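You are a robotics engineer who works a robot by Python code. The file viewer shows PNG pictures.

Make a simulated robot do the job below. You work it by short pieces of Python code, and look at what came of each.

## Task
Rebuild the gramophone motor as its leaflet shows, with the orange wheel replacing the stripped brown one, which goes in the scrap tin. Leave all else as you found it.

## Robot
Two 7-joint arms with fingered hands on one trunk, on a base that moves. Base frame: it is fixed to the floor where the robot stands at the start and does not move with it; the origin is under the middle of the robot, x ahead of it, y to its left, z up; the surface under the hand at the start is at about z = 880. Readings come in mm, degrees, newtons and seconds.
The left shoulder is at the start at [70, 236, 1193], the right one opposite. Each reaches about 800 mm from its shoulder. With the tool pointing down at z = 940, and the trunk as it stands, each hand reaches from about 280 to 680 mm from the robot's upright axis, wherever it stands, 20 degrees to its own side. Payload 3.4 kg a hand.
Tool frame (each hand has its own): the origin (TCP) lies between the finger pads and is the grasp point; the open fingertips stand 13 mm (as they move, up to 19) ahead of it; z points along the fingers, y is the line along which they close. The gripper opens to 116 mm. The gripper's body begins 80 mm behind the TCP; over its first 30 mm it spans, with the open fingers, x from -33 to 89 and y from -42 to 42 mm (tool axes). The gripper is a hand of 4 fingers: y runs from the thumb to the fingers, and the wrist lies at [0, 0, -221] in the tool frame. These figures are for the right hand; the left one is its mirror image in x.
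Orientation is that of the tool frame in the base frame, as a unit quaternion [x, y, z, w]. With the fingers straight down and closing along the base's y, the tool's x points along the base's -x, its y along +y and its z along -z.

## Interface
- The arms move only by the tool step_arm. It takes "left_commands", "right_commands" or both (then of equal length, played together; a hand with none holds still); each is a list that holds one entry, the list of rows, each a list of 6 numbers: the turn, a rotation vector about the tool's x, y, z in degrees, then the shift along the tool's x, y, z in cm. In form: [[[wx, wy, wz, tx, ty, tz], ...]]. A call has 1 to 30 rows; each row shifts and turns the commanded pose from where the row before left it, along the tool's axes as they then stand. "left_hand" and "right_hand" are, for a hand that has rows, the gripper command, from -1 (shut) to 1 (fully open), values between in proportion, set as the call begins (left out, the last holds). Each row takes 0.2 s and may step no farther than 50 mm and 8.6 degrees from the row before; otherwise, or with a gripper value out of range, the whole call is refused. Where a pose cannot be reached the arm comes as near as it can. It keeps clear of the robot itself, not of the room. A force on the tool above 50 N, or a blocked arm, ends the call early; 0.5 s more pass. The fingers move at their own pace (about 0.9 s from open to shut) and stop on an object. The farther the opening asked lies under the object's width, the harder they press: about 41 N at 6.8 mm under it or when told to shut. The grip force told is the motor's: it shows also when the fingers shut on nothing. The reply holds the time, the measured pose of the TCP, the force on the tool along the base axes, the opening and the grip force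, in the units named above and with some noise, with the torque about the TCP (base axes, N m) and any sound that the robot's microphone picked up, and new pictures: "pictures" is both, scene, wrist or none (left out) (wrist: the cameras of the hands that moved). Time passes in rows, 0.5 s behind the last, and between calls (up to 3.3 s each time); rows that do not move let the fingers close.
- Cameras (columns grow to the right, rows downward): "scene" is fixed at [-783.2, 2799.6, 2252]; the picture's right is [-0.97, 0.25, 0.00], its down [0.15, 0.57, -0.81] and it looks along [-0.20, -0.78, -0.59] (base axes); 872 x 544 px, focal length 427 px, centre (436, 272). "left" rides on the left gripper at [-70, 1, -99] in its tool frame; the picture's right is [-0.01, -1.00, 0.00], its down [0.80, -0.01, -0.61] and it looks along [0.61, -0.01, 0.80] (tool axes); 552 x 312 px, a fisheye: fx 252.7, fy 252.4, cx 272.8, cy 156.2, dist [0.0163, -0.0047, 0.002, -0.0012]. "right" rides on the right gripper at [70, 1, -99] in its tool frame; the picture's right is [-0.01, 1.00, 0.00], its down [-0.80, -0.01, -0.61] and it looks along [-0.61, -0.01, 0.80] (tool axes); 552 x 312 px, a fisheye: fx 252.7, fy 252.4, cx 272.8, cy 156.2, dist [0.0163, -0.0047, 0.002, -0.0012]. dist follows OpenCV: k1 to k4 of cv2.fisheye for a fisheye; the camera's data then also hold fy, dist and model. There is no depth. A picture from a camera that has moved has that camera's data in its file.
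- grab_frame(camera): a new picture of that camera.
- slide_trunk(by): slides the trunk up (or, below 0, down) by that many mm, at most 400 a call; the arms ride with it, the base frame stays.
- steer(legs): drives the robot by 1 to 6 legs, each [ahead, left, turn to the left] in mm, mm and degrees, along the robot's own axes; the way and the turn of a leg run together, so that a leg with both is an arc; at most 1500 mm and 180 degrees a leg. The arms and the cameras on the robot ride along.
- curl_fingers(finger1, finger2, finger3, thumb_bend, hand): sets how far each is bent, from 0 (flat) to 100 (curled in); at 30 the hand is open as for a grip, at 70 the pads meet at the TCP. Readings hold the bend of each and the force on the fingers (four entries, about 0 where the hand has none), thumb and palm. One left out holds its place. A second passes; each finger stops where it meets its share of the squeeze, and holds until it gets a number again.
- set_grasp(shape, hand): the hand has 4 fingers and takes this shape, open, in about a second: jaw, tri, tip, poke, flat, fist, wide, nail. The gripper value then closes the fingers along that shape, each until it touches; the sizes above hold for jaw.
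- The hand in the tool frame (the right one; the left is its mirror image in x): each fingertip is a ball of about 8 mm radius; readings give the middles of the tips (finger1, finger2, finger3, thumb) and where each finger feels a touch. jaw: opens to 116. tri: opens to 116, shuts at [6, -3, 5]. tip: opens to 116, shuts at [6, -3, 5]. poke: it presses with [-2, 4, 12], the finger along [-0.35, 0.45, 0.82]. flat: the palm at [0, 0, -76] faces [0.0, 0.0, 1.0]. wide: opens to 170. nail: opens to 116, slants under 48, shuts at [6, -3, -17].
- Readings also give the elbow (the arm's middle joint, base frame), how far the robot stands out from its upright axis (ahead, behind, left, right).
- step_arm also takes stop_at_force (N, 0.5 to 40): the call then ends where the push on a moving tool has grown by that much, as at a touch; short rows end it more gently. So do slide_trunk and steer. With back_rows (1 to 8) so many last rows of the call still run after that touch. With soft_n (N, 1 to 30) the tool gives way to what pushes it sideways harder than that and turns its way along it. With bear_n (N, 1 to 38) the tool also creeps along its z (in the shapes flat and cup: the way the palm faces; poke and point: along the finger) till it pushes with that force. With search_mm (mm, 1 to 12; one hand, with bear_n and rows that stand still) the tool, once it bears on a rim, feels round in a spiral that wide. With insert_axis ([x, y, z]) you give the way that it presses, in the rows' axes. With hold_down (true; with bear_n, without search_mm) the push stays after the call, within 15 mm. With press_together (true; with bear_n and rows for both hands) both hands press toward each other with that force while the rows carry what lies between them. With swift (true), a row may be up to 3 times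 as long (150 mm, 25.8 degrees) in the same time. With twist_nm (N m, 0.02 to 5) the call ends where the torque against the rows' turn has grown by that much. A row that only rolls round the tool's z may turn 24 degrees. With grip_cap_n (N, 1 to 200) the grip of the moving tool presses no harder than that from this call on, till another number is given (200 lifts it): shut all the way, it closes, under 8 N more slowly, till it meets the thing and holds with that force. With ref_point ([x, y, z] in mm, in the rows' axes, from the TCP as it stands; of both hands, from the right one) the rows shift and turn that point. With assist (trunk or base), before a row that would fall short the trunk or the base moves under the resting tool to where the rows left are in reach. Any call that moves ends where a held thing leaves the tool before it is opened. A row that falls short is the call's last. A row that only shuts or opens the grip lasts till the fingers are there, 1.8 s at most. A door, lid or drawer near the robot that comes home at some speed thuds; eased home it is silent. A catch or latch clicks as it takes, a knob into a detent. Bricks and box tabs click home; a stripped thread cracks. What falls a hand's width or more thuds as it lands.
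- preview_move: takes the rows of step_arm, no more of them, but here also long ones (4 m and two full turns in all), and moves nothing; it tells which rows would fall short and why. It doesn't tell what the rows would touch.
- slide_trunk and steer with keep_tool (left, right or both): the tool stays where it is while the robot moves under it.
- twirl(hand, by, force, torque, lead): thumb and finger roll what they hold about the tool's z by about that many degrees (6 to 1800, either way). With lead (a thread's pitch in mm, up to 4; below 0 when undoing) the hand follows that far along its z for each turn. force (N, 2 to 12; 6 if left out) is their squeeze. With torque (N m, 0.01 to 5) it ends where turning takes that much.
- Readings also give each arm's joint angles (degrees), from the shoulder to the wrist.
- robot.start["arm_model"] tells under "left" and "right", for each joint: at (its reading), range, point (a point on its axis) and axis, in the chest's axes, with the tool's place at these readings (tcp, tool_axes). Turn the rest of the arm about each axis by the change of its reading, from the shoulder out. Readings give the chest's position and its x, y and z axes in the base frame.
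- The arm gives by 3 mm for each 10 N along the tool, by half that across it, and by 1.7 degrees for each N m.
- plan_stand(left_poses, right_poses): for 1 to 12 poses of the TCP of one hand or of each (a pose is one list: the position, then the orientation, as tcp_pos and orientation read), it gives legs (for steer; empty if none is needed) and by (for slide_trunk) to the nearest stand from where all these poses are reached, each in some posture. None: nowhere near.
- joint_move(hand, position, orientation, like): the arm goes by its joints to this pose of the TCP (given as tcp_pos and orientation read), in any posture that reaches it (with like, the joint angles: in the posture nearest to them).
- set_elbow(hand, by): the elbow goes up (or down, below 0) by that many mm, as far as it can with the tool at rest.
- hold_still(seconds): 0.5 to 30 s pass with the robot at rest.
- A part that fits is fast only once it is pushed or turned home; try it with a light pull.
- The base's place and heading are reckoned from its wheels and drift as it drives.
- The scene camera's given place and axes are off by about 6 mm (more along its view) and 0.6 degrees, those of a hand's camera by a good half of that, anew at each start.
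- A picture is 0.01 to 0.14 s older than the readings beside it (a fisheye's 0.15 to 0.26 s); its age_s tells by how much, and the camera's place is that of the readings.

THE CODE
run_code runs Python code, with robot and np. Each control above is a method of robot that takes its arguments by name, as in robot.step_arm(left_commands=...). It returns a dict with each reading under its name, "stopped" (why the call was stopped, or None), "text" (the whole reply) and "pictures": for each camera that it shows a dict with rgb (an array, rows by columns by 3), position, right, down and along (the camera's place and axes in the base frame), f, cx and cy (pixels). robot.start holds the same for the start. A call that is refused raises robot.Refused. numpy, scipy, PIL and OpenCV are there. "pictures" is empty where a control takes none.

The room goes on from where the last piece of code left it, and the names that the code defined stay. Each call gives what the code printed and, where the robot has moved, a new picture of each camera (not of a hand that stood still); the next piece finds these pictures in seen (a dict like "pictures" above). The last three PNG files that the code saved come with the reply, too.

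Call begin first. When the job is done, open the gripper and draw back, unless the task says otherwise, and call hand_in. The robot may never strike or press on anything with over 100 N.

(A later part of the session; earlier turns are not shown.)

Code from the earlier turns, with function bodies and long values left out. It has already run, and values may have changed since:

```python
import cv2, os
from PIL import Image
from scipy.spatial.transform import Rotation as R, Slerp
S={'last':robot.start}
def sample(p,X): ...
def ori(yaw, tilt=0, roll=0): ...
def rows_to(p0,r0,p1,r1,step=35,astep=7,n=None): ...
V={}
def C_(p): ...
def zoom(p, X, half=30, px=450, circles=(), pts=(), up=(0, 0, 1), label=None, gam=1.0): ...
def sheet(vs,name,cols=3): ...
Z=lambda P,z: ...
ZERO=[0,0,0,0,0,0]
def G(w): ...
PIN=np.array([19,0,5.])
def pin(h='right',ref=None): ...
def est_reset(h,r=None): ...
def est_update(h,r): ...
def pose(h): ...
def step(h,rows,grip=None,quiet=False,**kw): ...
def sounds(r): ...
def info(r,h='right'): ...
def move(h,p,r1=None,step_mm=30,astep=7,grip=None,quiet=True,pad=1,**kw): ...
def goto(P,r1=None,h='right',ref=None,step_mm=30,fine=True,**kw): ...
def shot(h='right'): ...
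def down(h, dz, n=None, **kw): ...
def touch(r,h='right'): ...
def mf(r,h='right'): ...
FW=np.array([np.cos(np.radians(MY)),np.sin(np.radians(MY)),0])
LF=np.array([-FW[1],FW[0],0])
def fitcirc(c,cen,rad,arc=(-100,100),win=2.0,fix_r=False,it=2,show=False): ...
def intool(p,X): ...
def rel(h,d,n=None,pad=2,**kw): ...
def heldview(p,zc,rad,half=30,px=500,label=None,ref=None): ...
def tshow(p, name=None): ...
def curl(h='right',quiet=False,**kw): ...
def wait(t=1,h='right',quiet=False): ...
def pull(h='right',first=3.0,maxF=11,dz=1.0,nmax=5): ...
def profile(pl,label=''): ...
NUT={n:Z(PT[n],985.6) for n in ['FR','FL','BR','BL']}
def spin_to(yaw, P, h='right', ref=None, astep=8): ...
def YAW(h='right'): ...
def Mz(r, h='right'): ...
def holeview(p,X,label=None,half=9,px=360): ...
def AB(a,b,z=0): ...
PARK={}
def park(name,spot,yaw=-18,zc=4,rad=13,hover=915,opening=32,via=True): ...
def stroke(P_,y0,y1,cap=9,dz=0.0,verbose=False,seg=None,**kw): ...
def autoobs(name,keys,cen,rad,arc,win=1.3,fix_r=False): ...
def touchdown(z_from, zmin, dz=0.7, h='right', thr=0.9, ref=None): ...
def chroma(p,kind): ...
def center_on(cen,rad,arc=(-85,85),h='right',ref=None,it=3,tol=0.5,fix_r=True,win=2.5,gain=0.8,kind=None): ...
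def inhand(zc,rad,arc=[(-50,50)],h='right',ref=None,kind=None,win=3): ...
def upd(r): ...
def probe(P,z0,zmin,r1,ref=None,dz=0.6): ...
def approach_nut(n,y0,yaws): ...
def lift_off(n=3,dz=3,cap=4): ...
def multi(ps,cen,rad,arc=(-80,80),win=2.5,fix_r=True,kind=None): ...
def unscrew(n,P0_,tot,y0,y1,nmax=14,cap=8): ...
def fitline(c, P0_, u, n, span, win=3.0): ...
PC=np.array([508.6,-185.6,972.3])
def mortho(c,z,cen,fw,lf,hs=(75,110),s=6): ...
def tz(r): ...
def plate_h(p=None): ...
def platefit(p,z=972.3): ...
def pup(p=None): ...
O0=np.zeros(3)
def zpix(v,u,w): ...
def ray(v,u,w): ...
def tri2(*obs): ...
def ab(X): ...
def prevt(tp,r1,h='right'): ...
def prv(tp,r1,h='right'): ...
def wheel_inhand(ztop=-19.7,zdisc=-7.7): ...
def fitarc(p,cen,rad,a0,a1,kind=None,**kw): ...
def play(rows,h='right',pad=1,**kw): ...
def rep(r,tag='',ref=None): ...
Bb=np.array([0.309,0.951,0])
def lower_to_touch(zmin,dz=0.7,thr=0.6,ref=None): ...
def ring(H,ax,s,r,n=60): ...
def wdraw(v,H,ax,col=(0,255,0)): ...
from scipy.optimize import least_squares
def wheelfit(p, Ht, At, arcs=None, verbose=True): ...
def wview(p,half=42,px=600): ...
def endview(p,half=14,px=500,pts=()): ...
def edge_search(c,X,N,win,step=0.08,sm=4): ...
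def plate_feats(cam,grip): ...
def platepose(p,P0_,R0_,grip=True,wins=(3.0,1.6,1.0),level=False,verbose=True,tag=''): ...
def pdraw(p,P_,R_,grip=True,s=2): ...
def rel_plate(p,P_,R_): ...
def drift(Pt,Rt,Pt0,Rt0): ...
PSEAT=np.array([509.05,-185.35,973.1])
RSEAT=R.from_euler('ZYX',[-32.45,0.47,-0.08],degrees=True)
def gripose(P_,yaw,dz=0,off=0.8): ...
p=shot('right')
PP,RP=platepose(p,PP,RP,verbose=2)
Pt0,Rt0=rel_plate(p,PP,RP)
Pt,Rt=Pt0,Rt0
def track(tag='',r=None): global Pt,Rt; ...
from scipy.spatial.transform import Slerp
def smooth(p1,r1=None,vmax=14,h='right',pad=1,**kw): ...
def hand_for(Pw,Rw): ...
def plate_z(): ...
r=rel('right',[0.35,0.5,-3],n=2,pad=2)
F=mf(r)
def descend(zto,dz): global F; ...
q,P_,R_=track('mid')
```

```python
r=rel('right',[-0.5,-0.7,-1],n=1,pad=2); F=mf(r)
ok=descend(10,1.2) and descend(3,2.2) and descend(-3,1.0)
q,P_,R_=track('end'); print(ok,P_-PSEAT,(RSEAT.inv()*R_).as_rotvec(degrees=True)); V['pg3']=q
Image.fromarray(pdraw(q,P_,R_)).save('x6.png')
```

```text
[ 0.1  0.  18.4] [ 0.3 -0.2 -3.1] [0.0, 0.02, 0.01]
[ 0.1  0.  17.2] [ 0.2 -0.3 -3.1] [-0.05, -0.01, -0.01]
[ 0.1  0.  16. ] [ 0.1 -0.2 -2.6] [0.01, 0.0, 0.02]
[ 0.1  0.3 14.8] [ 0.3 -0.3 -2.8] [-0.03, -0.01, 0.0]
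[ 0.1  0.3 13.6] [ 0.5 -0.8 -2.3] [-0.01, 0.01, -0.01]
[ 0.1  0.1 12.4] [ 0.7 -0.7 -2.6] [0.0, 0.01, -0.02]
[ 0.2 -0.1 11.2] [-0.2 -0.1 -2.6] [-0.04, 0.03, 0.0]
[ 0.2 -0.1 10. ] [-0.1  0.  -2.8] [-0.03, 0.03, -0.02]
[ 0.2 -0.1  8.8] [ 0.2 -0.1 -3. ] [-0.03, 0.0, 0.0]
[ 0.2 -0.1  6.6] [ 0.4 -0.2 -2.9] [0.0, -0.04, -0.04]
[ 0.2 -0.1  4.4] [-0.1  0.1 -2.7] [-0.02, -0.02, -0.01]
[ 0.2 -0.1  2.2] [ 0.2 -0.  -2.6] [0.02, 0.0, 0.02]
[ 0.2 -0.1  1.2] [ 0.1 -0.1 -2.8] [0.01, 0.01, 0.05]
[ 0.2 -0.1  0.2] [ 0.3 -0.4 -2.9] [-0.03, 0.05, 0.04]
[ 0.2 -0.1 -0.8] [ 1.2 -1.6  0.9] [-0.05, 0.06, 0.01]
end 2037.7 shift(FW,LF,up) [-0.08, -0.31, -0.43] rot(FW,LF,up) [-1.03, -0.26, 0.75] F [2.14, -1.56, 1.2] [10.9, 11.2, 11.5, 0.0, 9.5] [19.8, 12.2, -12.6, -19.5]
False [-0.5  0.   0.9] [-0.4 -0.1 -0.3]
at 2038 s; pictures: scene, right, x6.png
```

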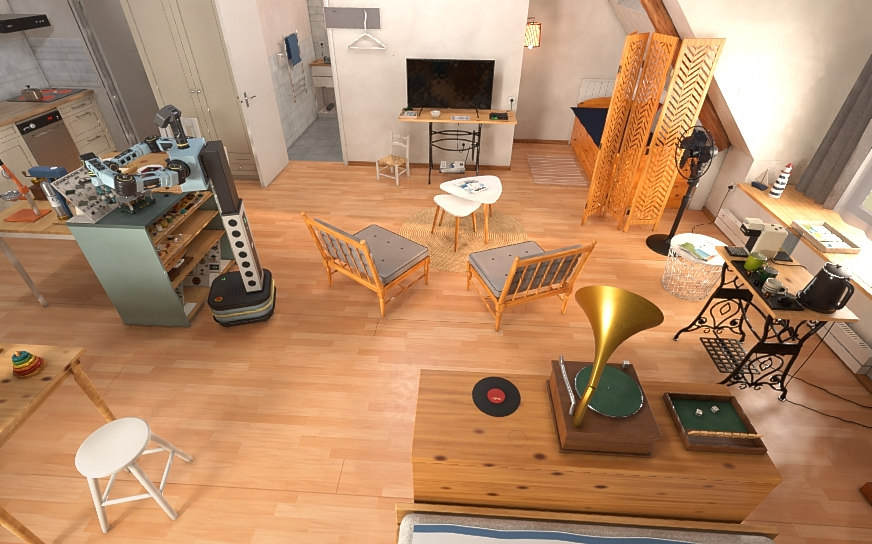

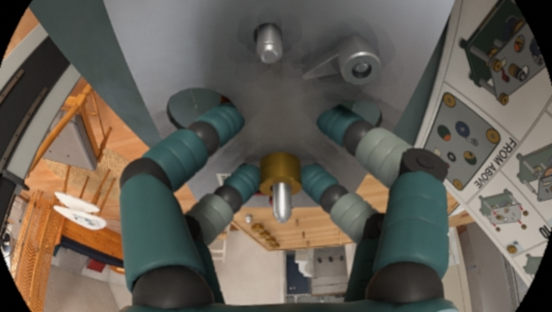

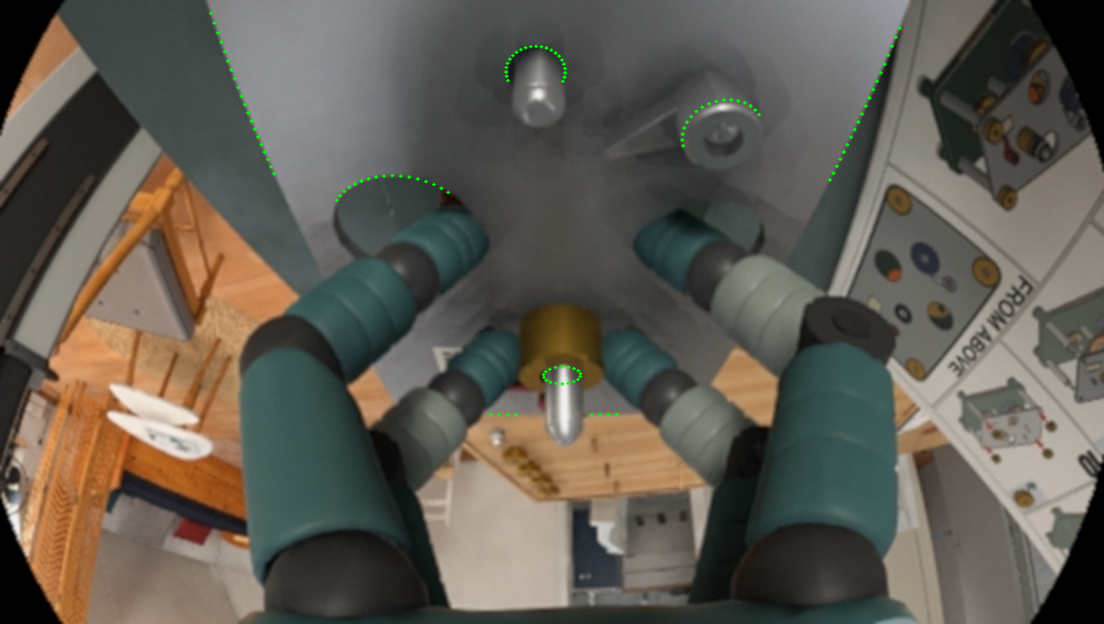

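```python
r=step('right',[ZERO]*2,grip_cap_n=3,quiet=True)
r=rel('right',[0.3,-0.2,0.5],n=1,pad=1)
r=step('right',[ZERO]*5,grip=G(48),quiet=True); rep(r,'open')
r=rel('right',[0,0,2],n=1,pad=1); rep(r)
r=down('right',-18,n=8,stop_at_force=2.0,quiet=True); rep(r); assert not r['stopped']
r=rel('right',[0,0,40],n=4,pad=0)
r=step('right',[ZERO]*2,grip=1,quiet=True)
q=V['pl0']; r=move('right',q['tcp'],q['rot'],step_mm=15,pad=2); p=shot('right'); V['pl9']=p
platepose(q,PSEAT,RSEAT,grip=False,tag='before'); platepose(p,PSEAT,RSEAT,grip=False,tag='now')
r=play(spin_to(-32.55,Z(PC,1035)-45*FW,ref=O0),pad=2); pb=shot('right'); V['pl10']=pb
STUD=dict(FR=[423.4,-230],BR=[504.1,-281.7],FL=[513.6,-90.1],BL=[593.7,-142])
vs=[zoom(C_(w),Z(STUD[k],978),18,350,pts=[Z(STUD[k],972.3),Z(STUD[k],984.5)]) for w,ks in ((q,('FR','BR')),(p,('FR','BR')),(pb,('FR','BR','FL','BL'))) for k in ks]
sheet(vs,'x7.png',4)
Image.fromarray(mortho(C_(pb),972.3,PC,FW,LF,s=5)).save('x8.png')
```

```text
open [ 513.4 -182.4  970.3] F [ 0.   0.1 -0.1] ff [0.0, 0.0, 0.0, 0.0, 0.0] []
 [ 513.3 -182.6  972.3] F [ 0.1  0.2 -0.5] ff [0.1, 0.1, 0.0, 0.0, 0.0] []
 [ 513.2 -182.5  990.2] F [-0.1 -0.3  0.6] ff [0.0, 0.0, 0.1, 0.0, 0.0] []
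before plate [509.35, -186.28, 973.08] yaw,pitch,roll [-32.43, 0.58, 0.12] 
now plate [508.26, -186.07, 973.78] yaw,pitch,roll [-32.57, 1.0, -0.48]
at 2052 s; pictures: scene, right, x7.png, x8.png
```

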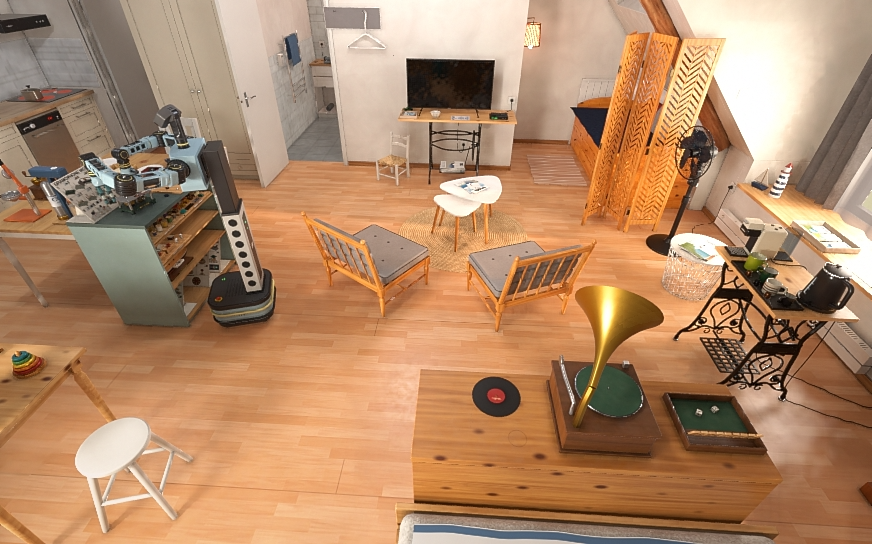

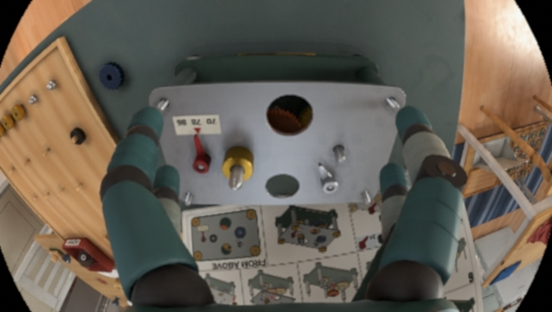

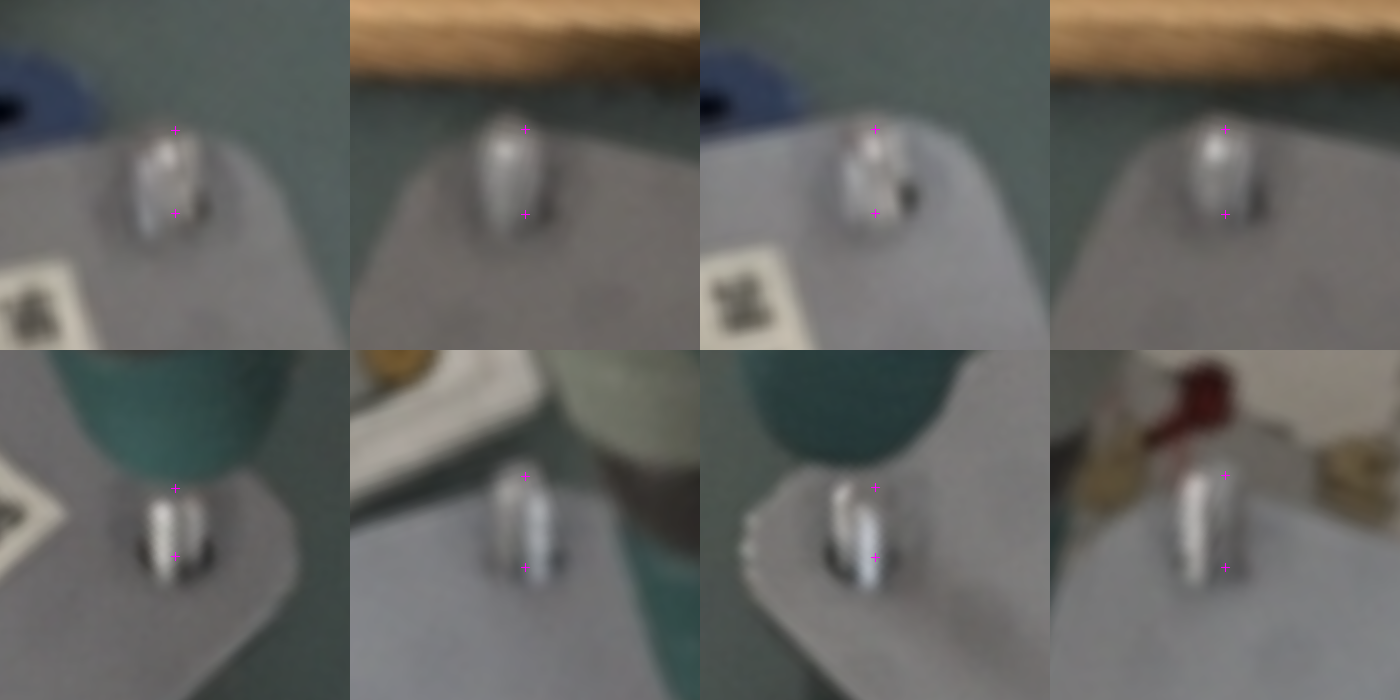

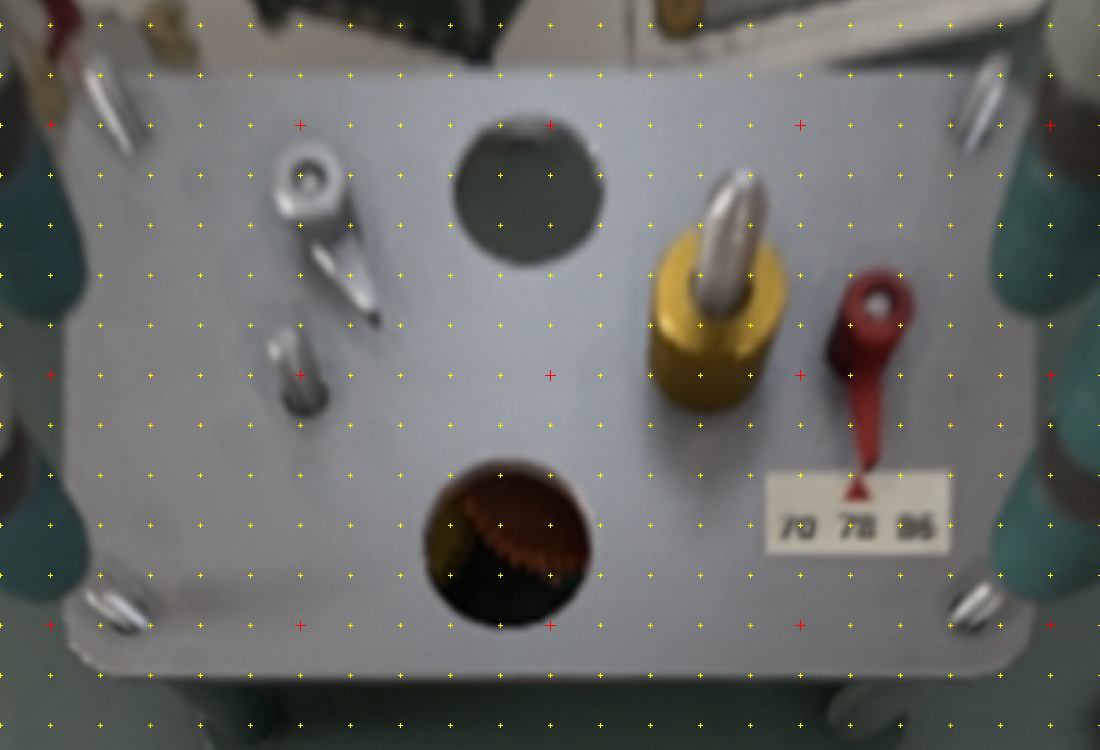

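```python
r4=ori(-32.55,45); tp=Z(PC,925)-100*FW
print(prv(Z(tp,1035),r4)); print(prv(tp,r4))
r=goto(Z(tp,1035)-10*FW,r4,ref=O0,step_mm=20,fine=False,pad=0); print(r['right_joint angles'],r['right_elbow'])
r=goto(tp,r4,ref=O0,step_mm=15,pad=2); info(r); p=shot('right'); V['low1']=p; c=C_(p); print(p['position'])
vs=[zoom(c,Z(STUD[k],968),16,450,gam=0.7,label=k) for k in ('FL','BL','BR','FR')]
sheet(vs,'x9.png',4)
sheet([zoom(c,Z(PC,940),100,1200,gam=0.6)['im'][250:950]],'x10.png',1)
```

```text
every row is in reach 
every row is in reach 
[101.5, 25.1, -110.0, 131.3, 57.9, -106.0, 48.0] [323.1, -327.0, 1288.3]
r t 2056.4 pos [425.6, -130.8, 925.6] yaw -32.5 F [0.48, 0.07, -0.37] M [-0.02, -0.01, -0.03] w 113.9 gf 0.1 ff [0.0, 0.1, 0.0, 0.0, 0.0, 0.1] stop None
[324.3 -66.5 945.3]
at 2057 s; pictures: scene, right, x9.png, x10.png
```

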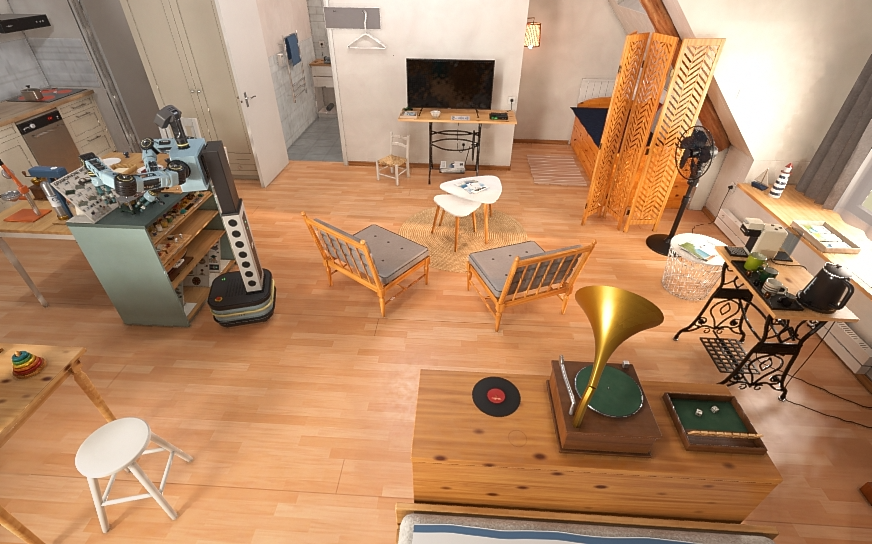

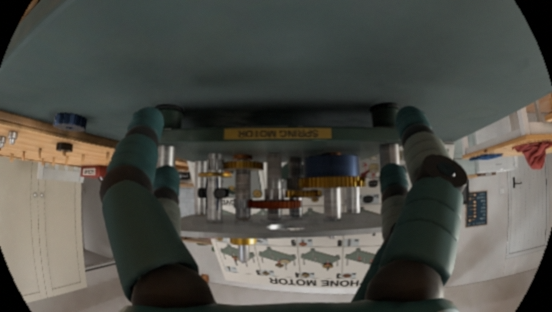

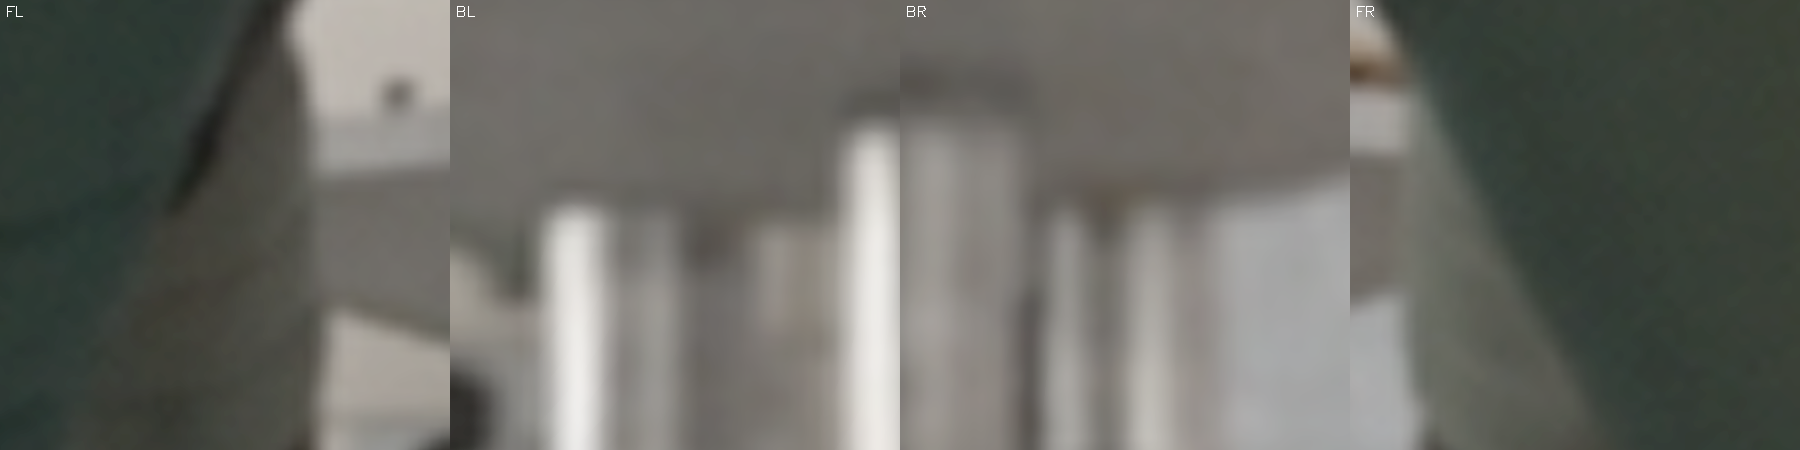

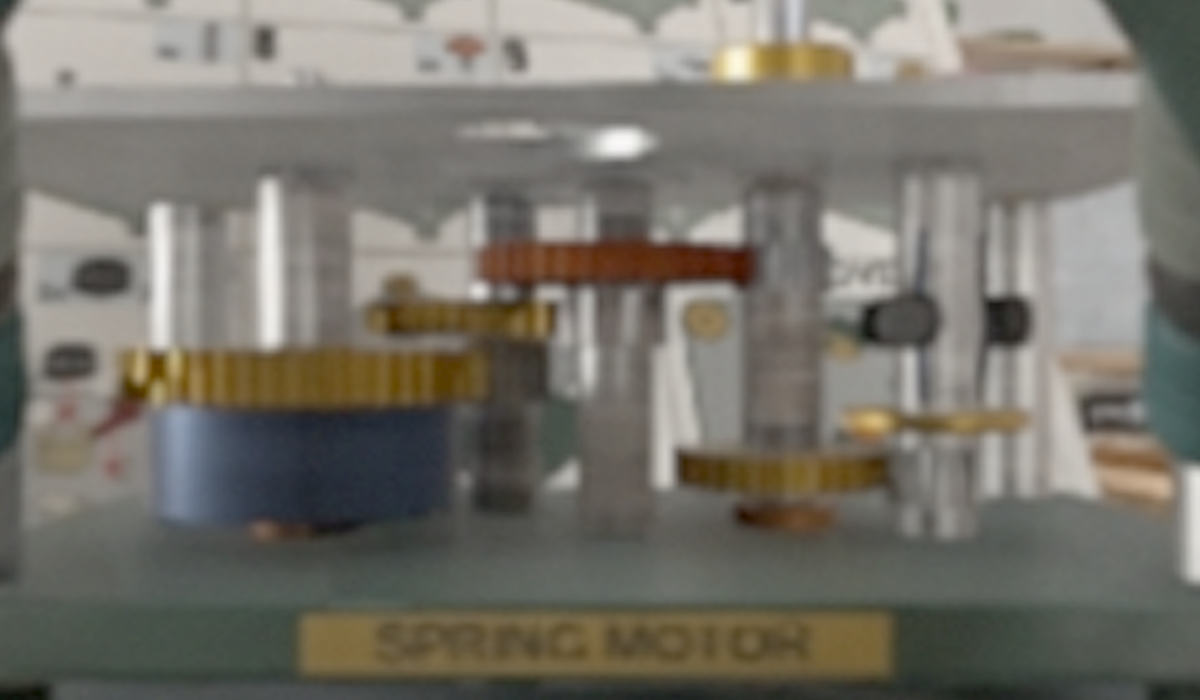

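```python
def front_edge(c,z,lfs,fw=-60,win=2.2):
    X=np.array([Z(PC,z)+fw*FW+l*LF for l in lfs]); N=np.tile([0,0,1.],(len(X),1))
    Q,ok=edge_search(c,X,N,win,step=0.05,sm=6); 
    s=least_squares(lambda x:(Q[ok,2]-x[0]-x[1]*lfs[ok]),[z,0],loss='cauchy',f_scale=0.15); return round(s.x[0],2),round(np.degrees(s.x[1]),2),int(ok.sum()),round(float(np.median(np.abs(s.fun))),2)
lfs=np.arange(-62,62,1.)
for z in (972.5,968.3,910,900): print(z,front_edge(c,z,lfs))
a_=np.arange(85,-85,-1/7); zz=np.arange(990,880,-1/7)
X=Z(PC,0)-60*FW+a_[None,:,None]*LF+zz[:,None,None]*np.array([0,0,1.]); im=(255*(sample(c,X)/255.)**0.6).astype(np.uint8).copy()
for z in range(890,990,10):
    for l in range(-80,81,20): cv2.drawMarker(im,(int((85-l)*7),int((990-z)*7)),(255,255,0),cv2.MARKER_CROSS,6,1)
Image.fromarray(im).save('x11.png')
```

```text
972.5 (np.float64(973.33), np.float64(-0.49), 124, 0.18)
968.3 (np.float64(969.66), np.float64(-0.5), 122, 0.15)
910 (np.float64(909.53), np.float64(-0.28), 124, 0.41)
900 (np.float64(900.64), np.float64(-0.85), 123, 0.33)
at 2057 s; pictures: x11.png
```

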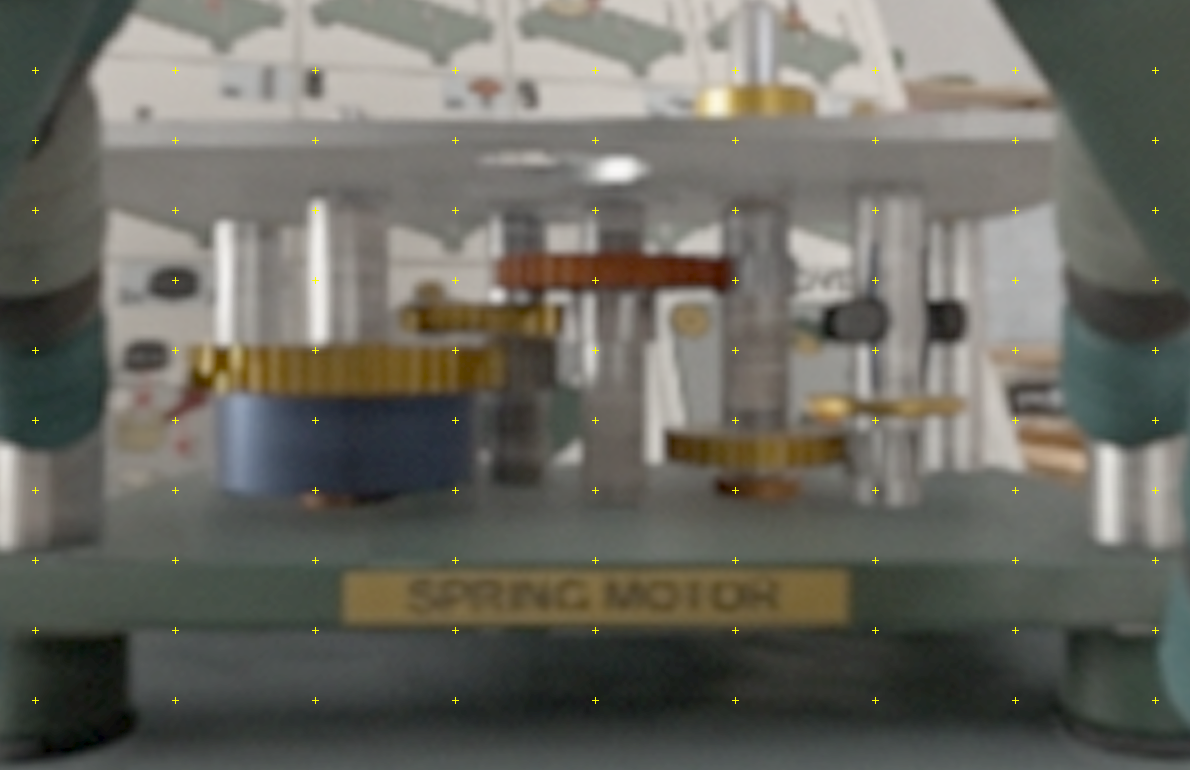

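```python
vs=[]
for s,ks in ((-45,('FR','BR')),(45,('FL','BL'))):
    r=goto(tp+s*LF+[0,0,15],r4,ref=O0,step_mm=15,pad=2); p=shot('right'); c=C_(p); V['low%d'%s]=p
    vs+=[zoom(c,Z(STUD[k],970),18,450,gam=0.75,label=k) for k in ks]
r=goto(Z(tp,1050),r4,ref=O0,step_mm=20,pad=0,fine=False)
sheet(vs,'x12.png',4)
```

```text
at 2063 s; pictures: scene, right, x12.png
```

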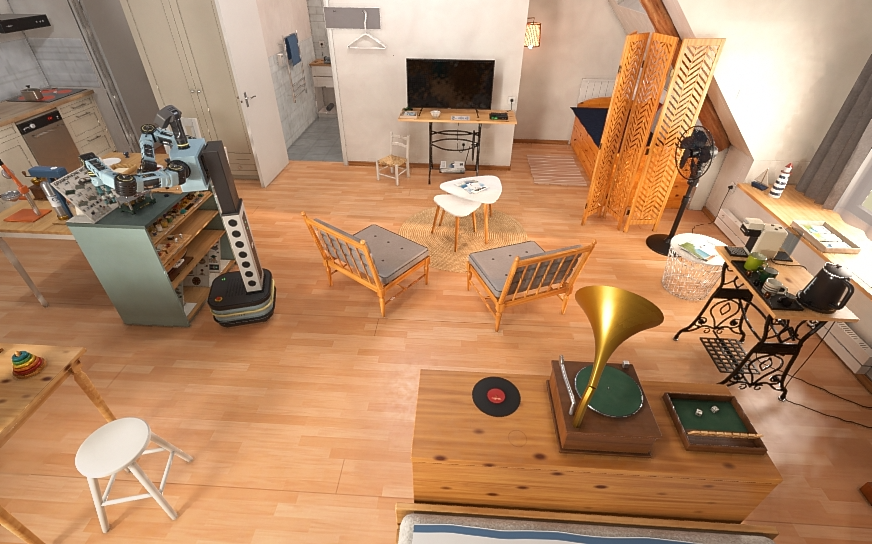

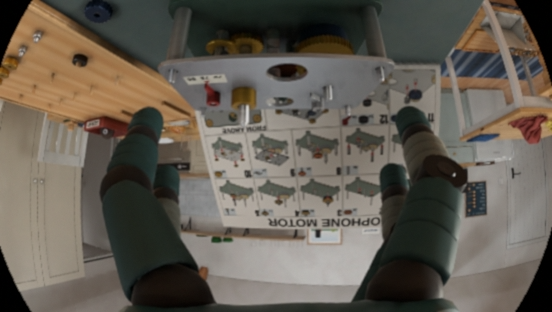

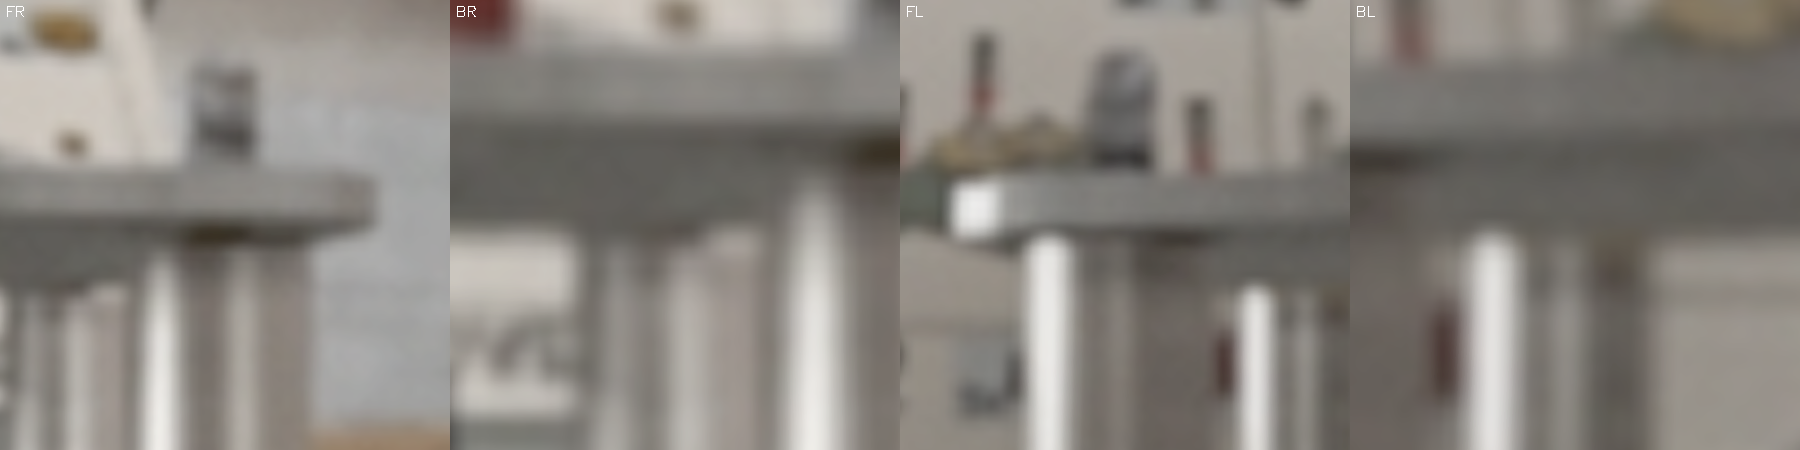

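```python
print(NUT,PARK)
r=goto([400,-260,1050],ori(-18),step_mm=25,pad=0,fine=False)
r=upd(robot.set_grasp(shape='tip',hand='right'))
def to_nut(name):
    step('right',[ZERO]*2,grip=G(32),grip_cap_n=5,quiet=True)
    N0=np.array(PARK[name][:2].tolist()+[900.5])
    goto(Z(N0,990),ori(-18),step_mm=28,pad=0,fine=False); goto(Z(N0,917),ori(-18),step_mm=14,pad=2)
    p,X=center_on(N0,13,arc=(-85,85),kind=None,win=3.0); c=C_(p)
    Hh=fitcirc(c,Z(X,901.5),3.2,(-180,176),win=1.6); print('  hole',Hh)
    return p,X,Hh[0]
p,X,Hh=to_nut('n4')
sheet([zoom(C_(p),X,30,600,[(X,13),(Hh,3.2)],gam=0.8)],'y1.png',1)
```

```text
{'FR': array([ 423.7, -230.4,  985.6]), 'FL': array([513.6, -90.1, 985.3]), 'BR': array([ 504.1, -281.7,  985.3]), 'BL': array([ 593.7, -142. ,  985.3])} {'n1': array([ 228.7, -639.7,  902.5]), 'n2': array([ 246.3, -593.6,  903. ]), 'n3': array([ 259.1, -545.4,  906.4]), 'ratchet': array([ 365.9, -318.3,  890. ]), 'n4': array([ 276.4, -499.7,  901.8])}
  seen at [ 276.6 -499.9  900.5] r 13.0 fit 0.1 off [0.24, -0.59, 0.0] pinch z 917.5
  seen at [ 276.7 -500.   900.5] r 13.0 fit 0.05 off [0.26, -0.55, 0.0] pinch z 917.6
  seen at [ 276.2 -500.   900.5] r 13.0 fit 0.09 off [-0.6, 0.17, 0.0] pinch z 917.1
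  hole (array([ 275.9, -500.2,  901.5]), 3.28, 0.05)
at 2076 s; pictures: scene, right, y1.png
```

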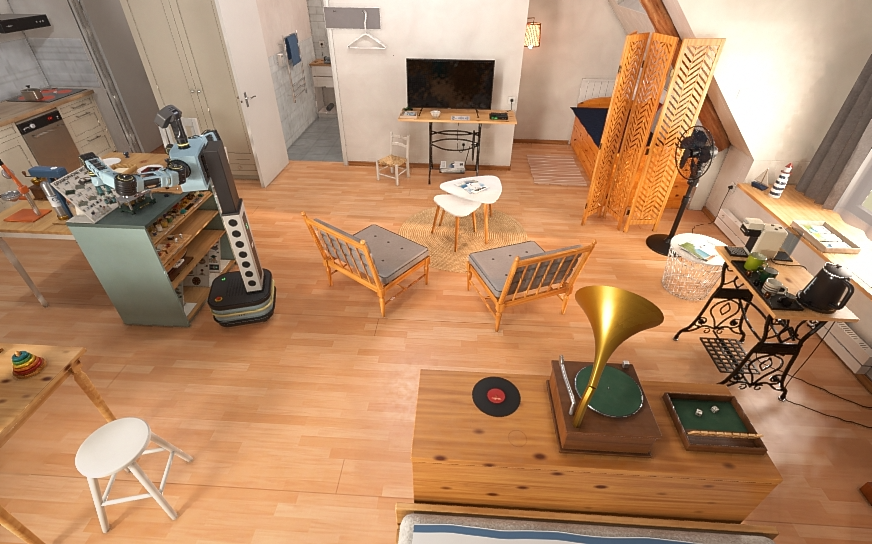

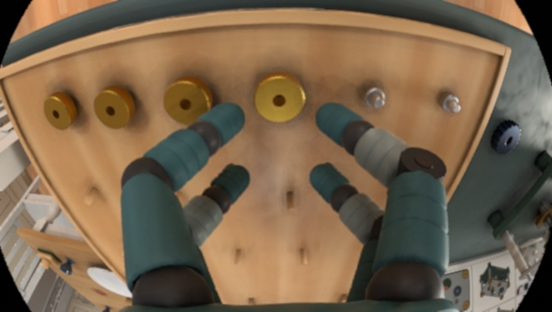

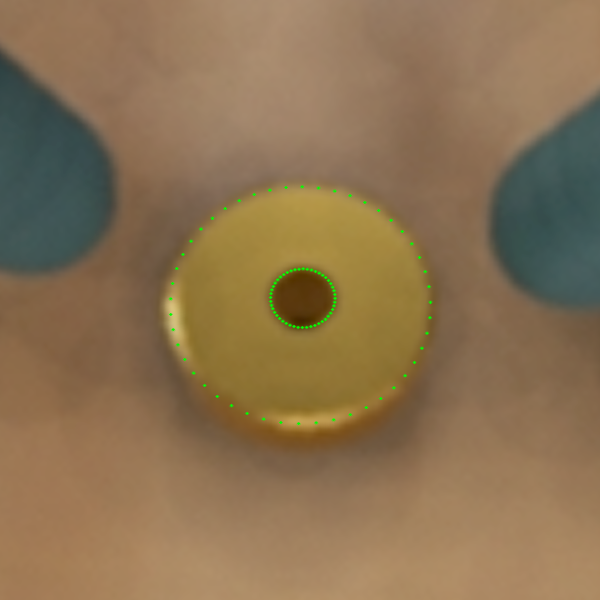

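```python
def nut_inhand(zc=4.0):
    p=shot('right'); c=C_(p); P_=p['tcp']+p['rot'].apply(PIN)
    Hh,rh,e=fitcirc(c,P_+[0,0,zc],3.25,(-180,176),win=2.0); X,rr,e2=fitcirc(c,Z(Hh,Hh[2]-1),13,(-42,42),win=1.5,fix_r=True); L=S['last']
    print('  hole in tool',np.round(intool(p,Hh),2).tolist(),rh,e,'rim',np.round(intool(p,X),2).tolist(),'ff',L['right_finger forces'][:5],[t for t in L.get('right_touch',[]) if t])
    return p,zoom(c,P_,24,450,[(Hh,rh),(Z(Hh,Hh[2]-1),13)],gam=0.8),intool(p,Hh)
def pick_nut(X):
    goto(Z(X,901.5),ori(-18),step_mm=5,pad=2)
    touchdown(901.5,894,dz=0.6,thr=0.8)
    if max(S['last']['right_finger forces'])>1.3: rel('right',[0,0,0.4],n=1,pad=1)
    p,v0,x=nut_inhand(901.5-pin()[2]); zc=901.5-pin()[2]
    r=step('right',[ZERO]*7,grip=-1,grip_cap_n=5,quiet=True); rep(r,'shut')
    p,v1,x=nut_inhand(zc)
    r=rel('right',[0,0,5],n=4,pad=2); p,v2,x=nut_inhand(zc)
    r=smooth(pose('right')[0]+[0,0,12],vmax=5,pad=2); p,v3,x=nut_inhand(zc)
    return [v0,v1,v2,v3],zc
vs,zc=pick_nut((X+Hh)/2); print(zc); sheet(vs,'y2.png',4)
```

```text
touch at [ 276.7 -500.2  897.1] [0.1 0.5 1.6] [0.1, 1.3, 0.3, 0.0, 0.0, 0.0] [None, [-18.1, 26.1, 14.4], [-18.1, -27.0, 14.2], None]
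  hole in tool [19.0, 0.05, 0.6] 3.24 0.05 rim [18.77, 0.16, 1.6] ff [0.2, 1.3, 0.4, 0.0, 0.1] [[-18.1, 26.3, 14.3], [-18.8, -25.8, 13.9]]
shut [ 276.7 -500.2  897.1] F [0.4 0.8 2.6] ff [4.1, 0.0, 0.1, 0.1, 3.4] [[19.3, 11.9, 4.3], [18.2, -13.8, 4.0]]
  hole in tool [18.96, -0.11, 0.6] 3.24 0.04 rim [18.54, 0.03, 1.6] ff [4.1, 0.0, 0.0, 0.1, 3.4] [[18.3, 12.5, 4.3], [19.1, -13.1, 3.9]]
  hole in tool [19.23, -0.2, 0.6] 3.26 0.01 rim [18.85, -0.16, 1.6] ff [3.7, 0.1, 0.0, 0.1, 3.7] [[19.1, 12.3, 4.1], [18.6, -13.0, 3.2]]
  hole in tool [19.24, -0.2, 0.6] 3.26 0.03 rim [18.97, -0.32, 1.6] ff [3.6, 0.0, 0.1, 0.0, 3.7] [[19.1, 12.0, 3.1], [19.1, -12.8, 3.5]]
4.401947078286753
at 2090 s; pictures: scene, right, y2.png
```

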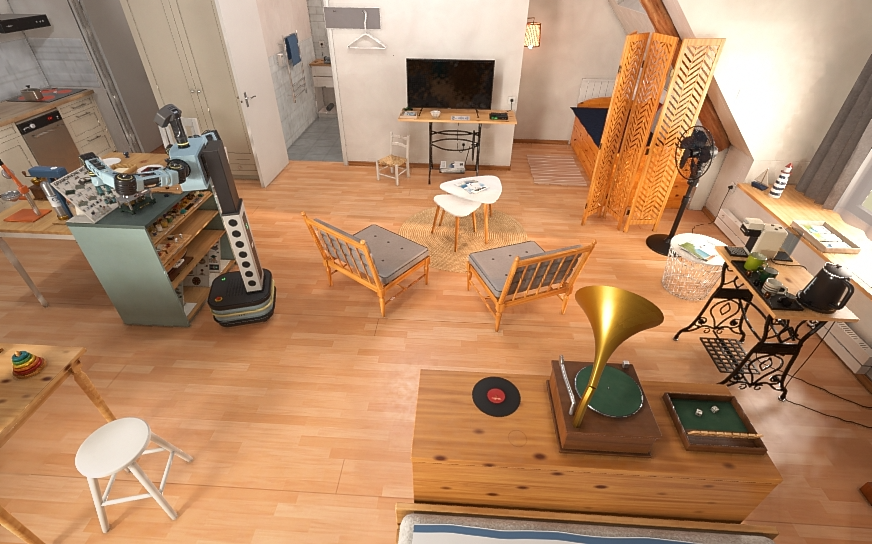

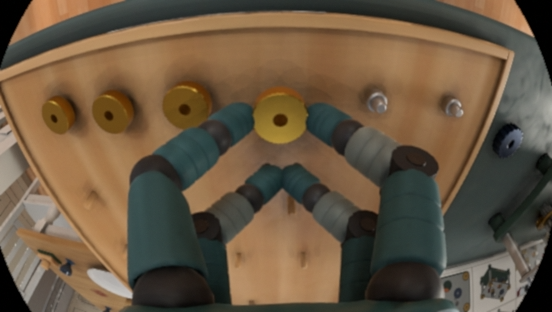

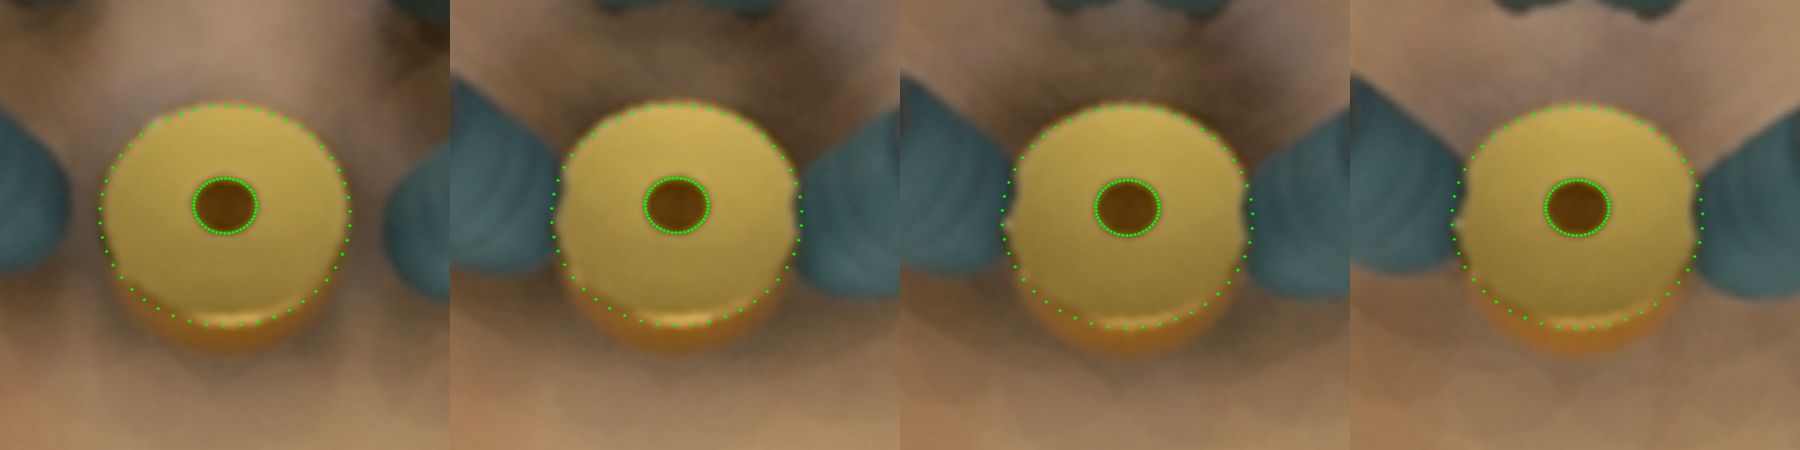

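```python
def sm_pin(P_,yaw=None,vmax=14,pad=0,ref=None):
    ref=PIN if ref is None else ref
    if yaw is None: r1=pose('right')[1]; return smooth(np.array(P_,float)-r1.apply(ref),r1,vmax=vmax,pad=pad)
    p0,r0=pose('right'); y0=YAW(); c0=p0+r0.apply(ref); P_=np.array(P_,float)
    n=int(np.ceil(1.57*max(np.linalg.norm(P_-c0)/vmax,abs(yaw-y0)/7.5)))+1; rows=[]; pc,rc=p0,r0
    for i in range(1,n+1):
        s=(1-np.cos(np.pi*i/n))/2; ri=ori(y0+(yaw-y0)*s); pi=c0+(P_-c0)*s-ri.apply(ref); rows+=rows_to(pc,rc,pi,ri,n=1); pc,rc=pi,ri
    return play(rows,pad=pad)
def held(r,k=0):
    if r['right_finger forces'][k]<1.5: raise RuntimeError('not held')
def onto_stud(k,x,yaw,zc):
    ref=np.array([x[0],x[1],5.0]); T=NUT[k][:2]
    r=sm_pin(Z(T,1032),yaw,pad=2,ref=ref); held(r)
    p,v0,x=nut_inhand(zc); ref=np.array([x[0],x[1],5.0])
    v1=zoom(C_(p),Z(T,980),12,450,pts=[Z(T,972.6),Z(T,984.5)],gam=0.8)
    r=sm_pin(Z(T,995),yaw,vmax=6,pad=2,ref=ref); held(r); F=mf(r)
    while pin()[2]>982:
        lat=np.where(np.abs(F[:2])>0.7,F[:2]*0.25,0)
        r=rel('right',[lat[0],lat[1],-1.0],n=1,pad=2); F=mf(r); print('  ',pin('right',ref),F); held(r)
        if F[2]>0.8: break
    p,v2,x=nut_inhand(zc)
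    return [v0,v1,v2]
r=sm_pin([335,-440,945],58); held(r)
r=sm_pin([450,-350,1032],58); held(r)
vs=onto_stud('BR',[19.2,-0.2],58,zc); sheet(vs,'y3.png',3)
```

```text
hole in tool [19.25, -0.27, 0.6] 3.24 0.05 rim [19.08, -0.36, 1.6] ff [3.7, 0.1, 0.1, 0.0, 3.7] [[19.2, 12.0, 3.3], [18.4, -12.5, 3.4]]
   [ 504.  -281.5  994. ] [ 0.3  0.1 -0.6]
   [ 504.  -281.4  992.9] [-0.2  0.  -0.7]
   [ 503.9 -281.3  991.9] [ 0.   0.1 -0.3]
   [ 504.  -281.3  990.8] [ 0.3 -0.2 -0.5]
   [ 503.8 -281.3  989.7] [-0.3  0.2 -0.3]
   [ 503.9 -281.4  988.6] [-0.  -0.1 -0.3]
   [ 503.9 -281.4  987.4] [-0.1  0.1 -0.2]
   [ 504.1 -281.5  986.3] [ 0.6  0.1 -0.5]
   [ 504.2 -281.5  985.2] [ 0.2  0.2 -0.6]
   [ 504.2 -281.5  984.2] [ 1.1 -0.6  1. ]
  hole in tool [19.11, -0.94, 0.6] 3.26 0.04 rim [18.94, -0.92, 1.6] ff [3.3, 0.0, 0.0, 0.0, 4.8] [[19.6, 11.8, 4.6], [19.6, -14.3, 5.3]]
at 2112 s; pictures: scene, right, y3.png
```

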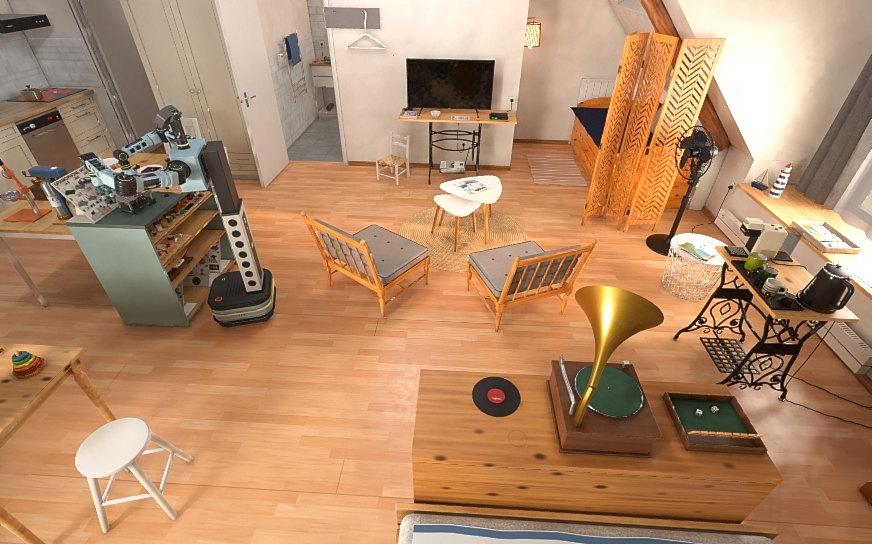

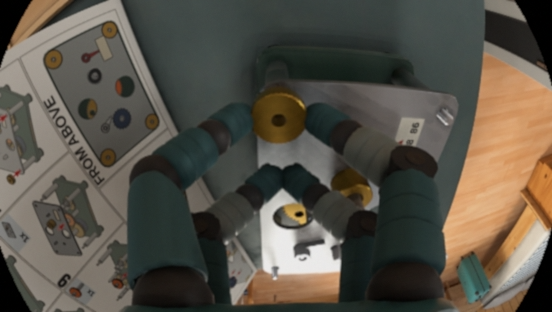

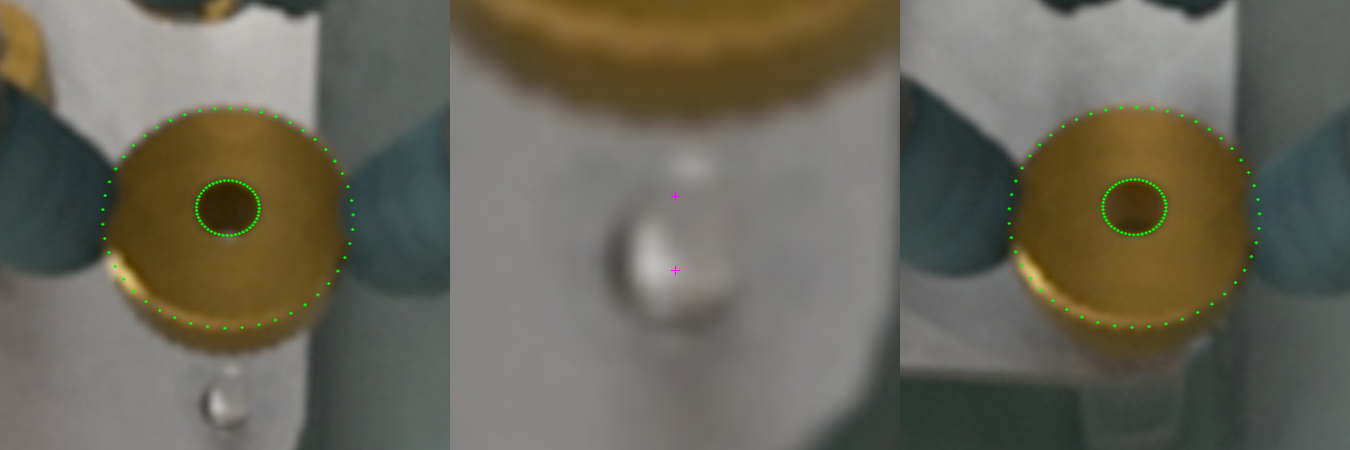

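```python
def mz_avg(n=3):
    out=[]
    for i in range(n): r=wait(0.5,quiet=True); out.append(Mz(r))
    return np.mean(out)
def cw(P_,y1,dz,seg_deg=48,verbose=True,lim=0.13):
    y0=YAW(); seg=int(np.ceil(abs(y1-y0)/seg_deg)); off=np.zeros(3); log=[]
    for k in range(seg):
        r=play(spin_to(y0+(y1-y0)*(k+1)/seg,P_+off+[0,0,dz*(k+1)/seg],astep=6),pad=2); F=mf(r); m=Mz(r)
        if m>lim*0.7: m=(m+2*mz_avg(2))/3
        log.append('%d:%.2f'%(YAW(),m))
        if verbose: print('  %.0f'%YAW(),F,'Mz %.2f'%m,r['right_finger forces'][:5],tz(r))
        if np.linalg.norm(F)>9 or max(r['right_finger forces'][1:3])>1.5: info(r); raise RuntimeError('force')
        held(r)
        off[:2]+=0.18*F[:2]*(np.linalg.norm(F[:2])>0.9)
        if m>lim: return r,y0-YAW(),True,log
    return r,y0-YAW(),False,log
r=step('right',[ZERO]*2,grip_cap_n=8,quiet=True)
Pn=np.array([504.5,-281.8,984.3])
r,tot,tight,log=cw(Pn,-178,-1.0)
r=rel('right',[0,0,1.5],n=1,pad=2); print('pull',mf(r))
r=rel('right',[0,0,-1.5],n=1,pad=2); print(mf(r))
p,v,x=nut_inhand(zc); sheet([v],'y4.png',1); print(tot)
```

```text
11 [1.6 0.8 0.4] Mz 0.06 [7.4, 0.0, 0.0, 0.0, 6.5] [3.7, None, None, 4.0]
  -36 [ 1.4  0.2 -0.6] Mz 0.02 [7.2, 0.0, 0.0, 0.1, 6.9] [4.2, None, None, 4.1]
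  -84 [-0.3 -0.4 -0.5] Mz 0.01 [6.8, 0.0, 0.0, 0.0, 7.1] [3.7, None, None, 4.2]
  -131 [-0.3 -1.  -0.5] Mz 0.02 [7.1, 0.1, 0.1, 0.0, 6.8] [3.9, None, None, 3.9]
  -178 [-1.6 -1.  -0.7] Mz 0.03 [7.1, 0.0, 0.1, 0.1, 6.7] [3.5, None, None, 4.2]
pull [-1.1 -0.1 -2.1]
[-1.1 -0.3 -0.2]
  hole in tool [18.26, -0.07, 0.6] 3.24 0.04 rim [17.81, -0.15, 1.6] ff [6.9, 0.0, 0.0, 0.0, 6.6] [[17.9, 11.9, 4.4], [19.0, -13.1, 4.1]]
236.11299161965908
at 2127 s; pictures: scene, right, y4.png
```

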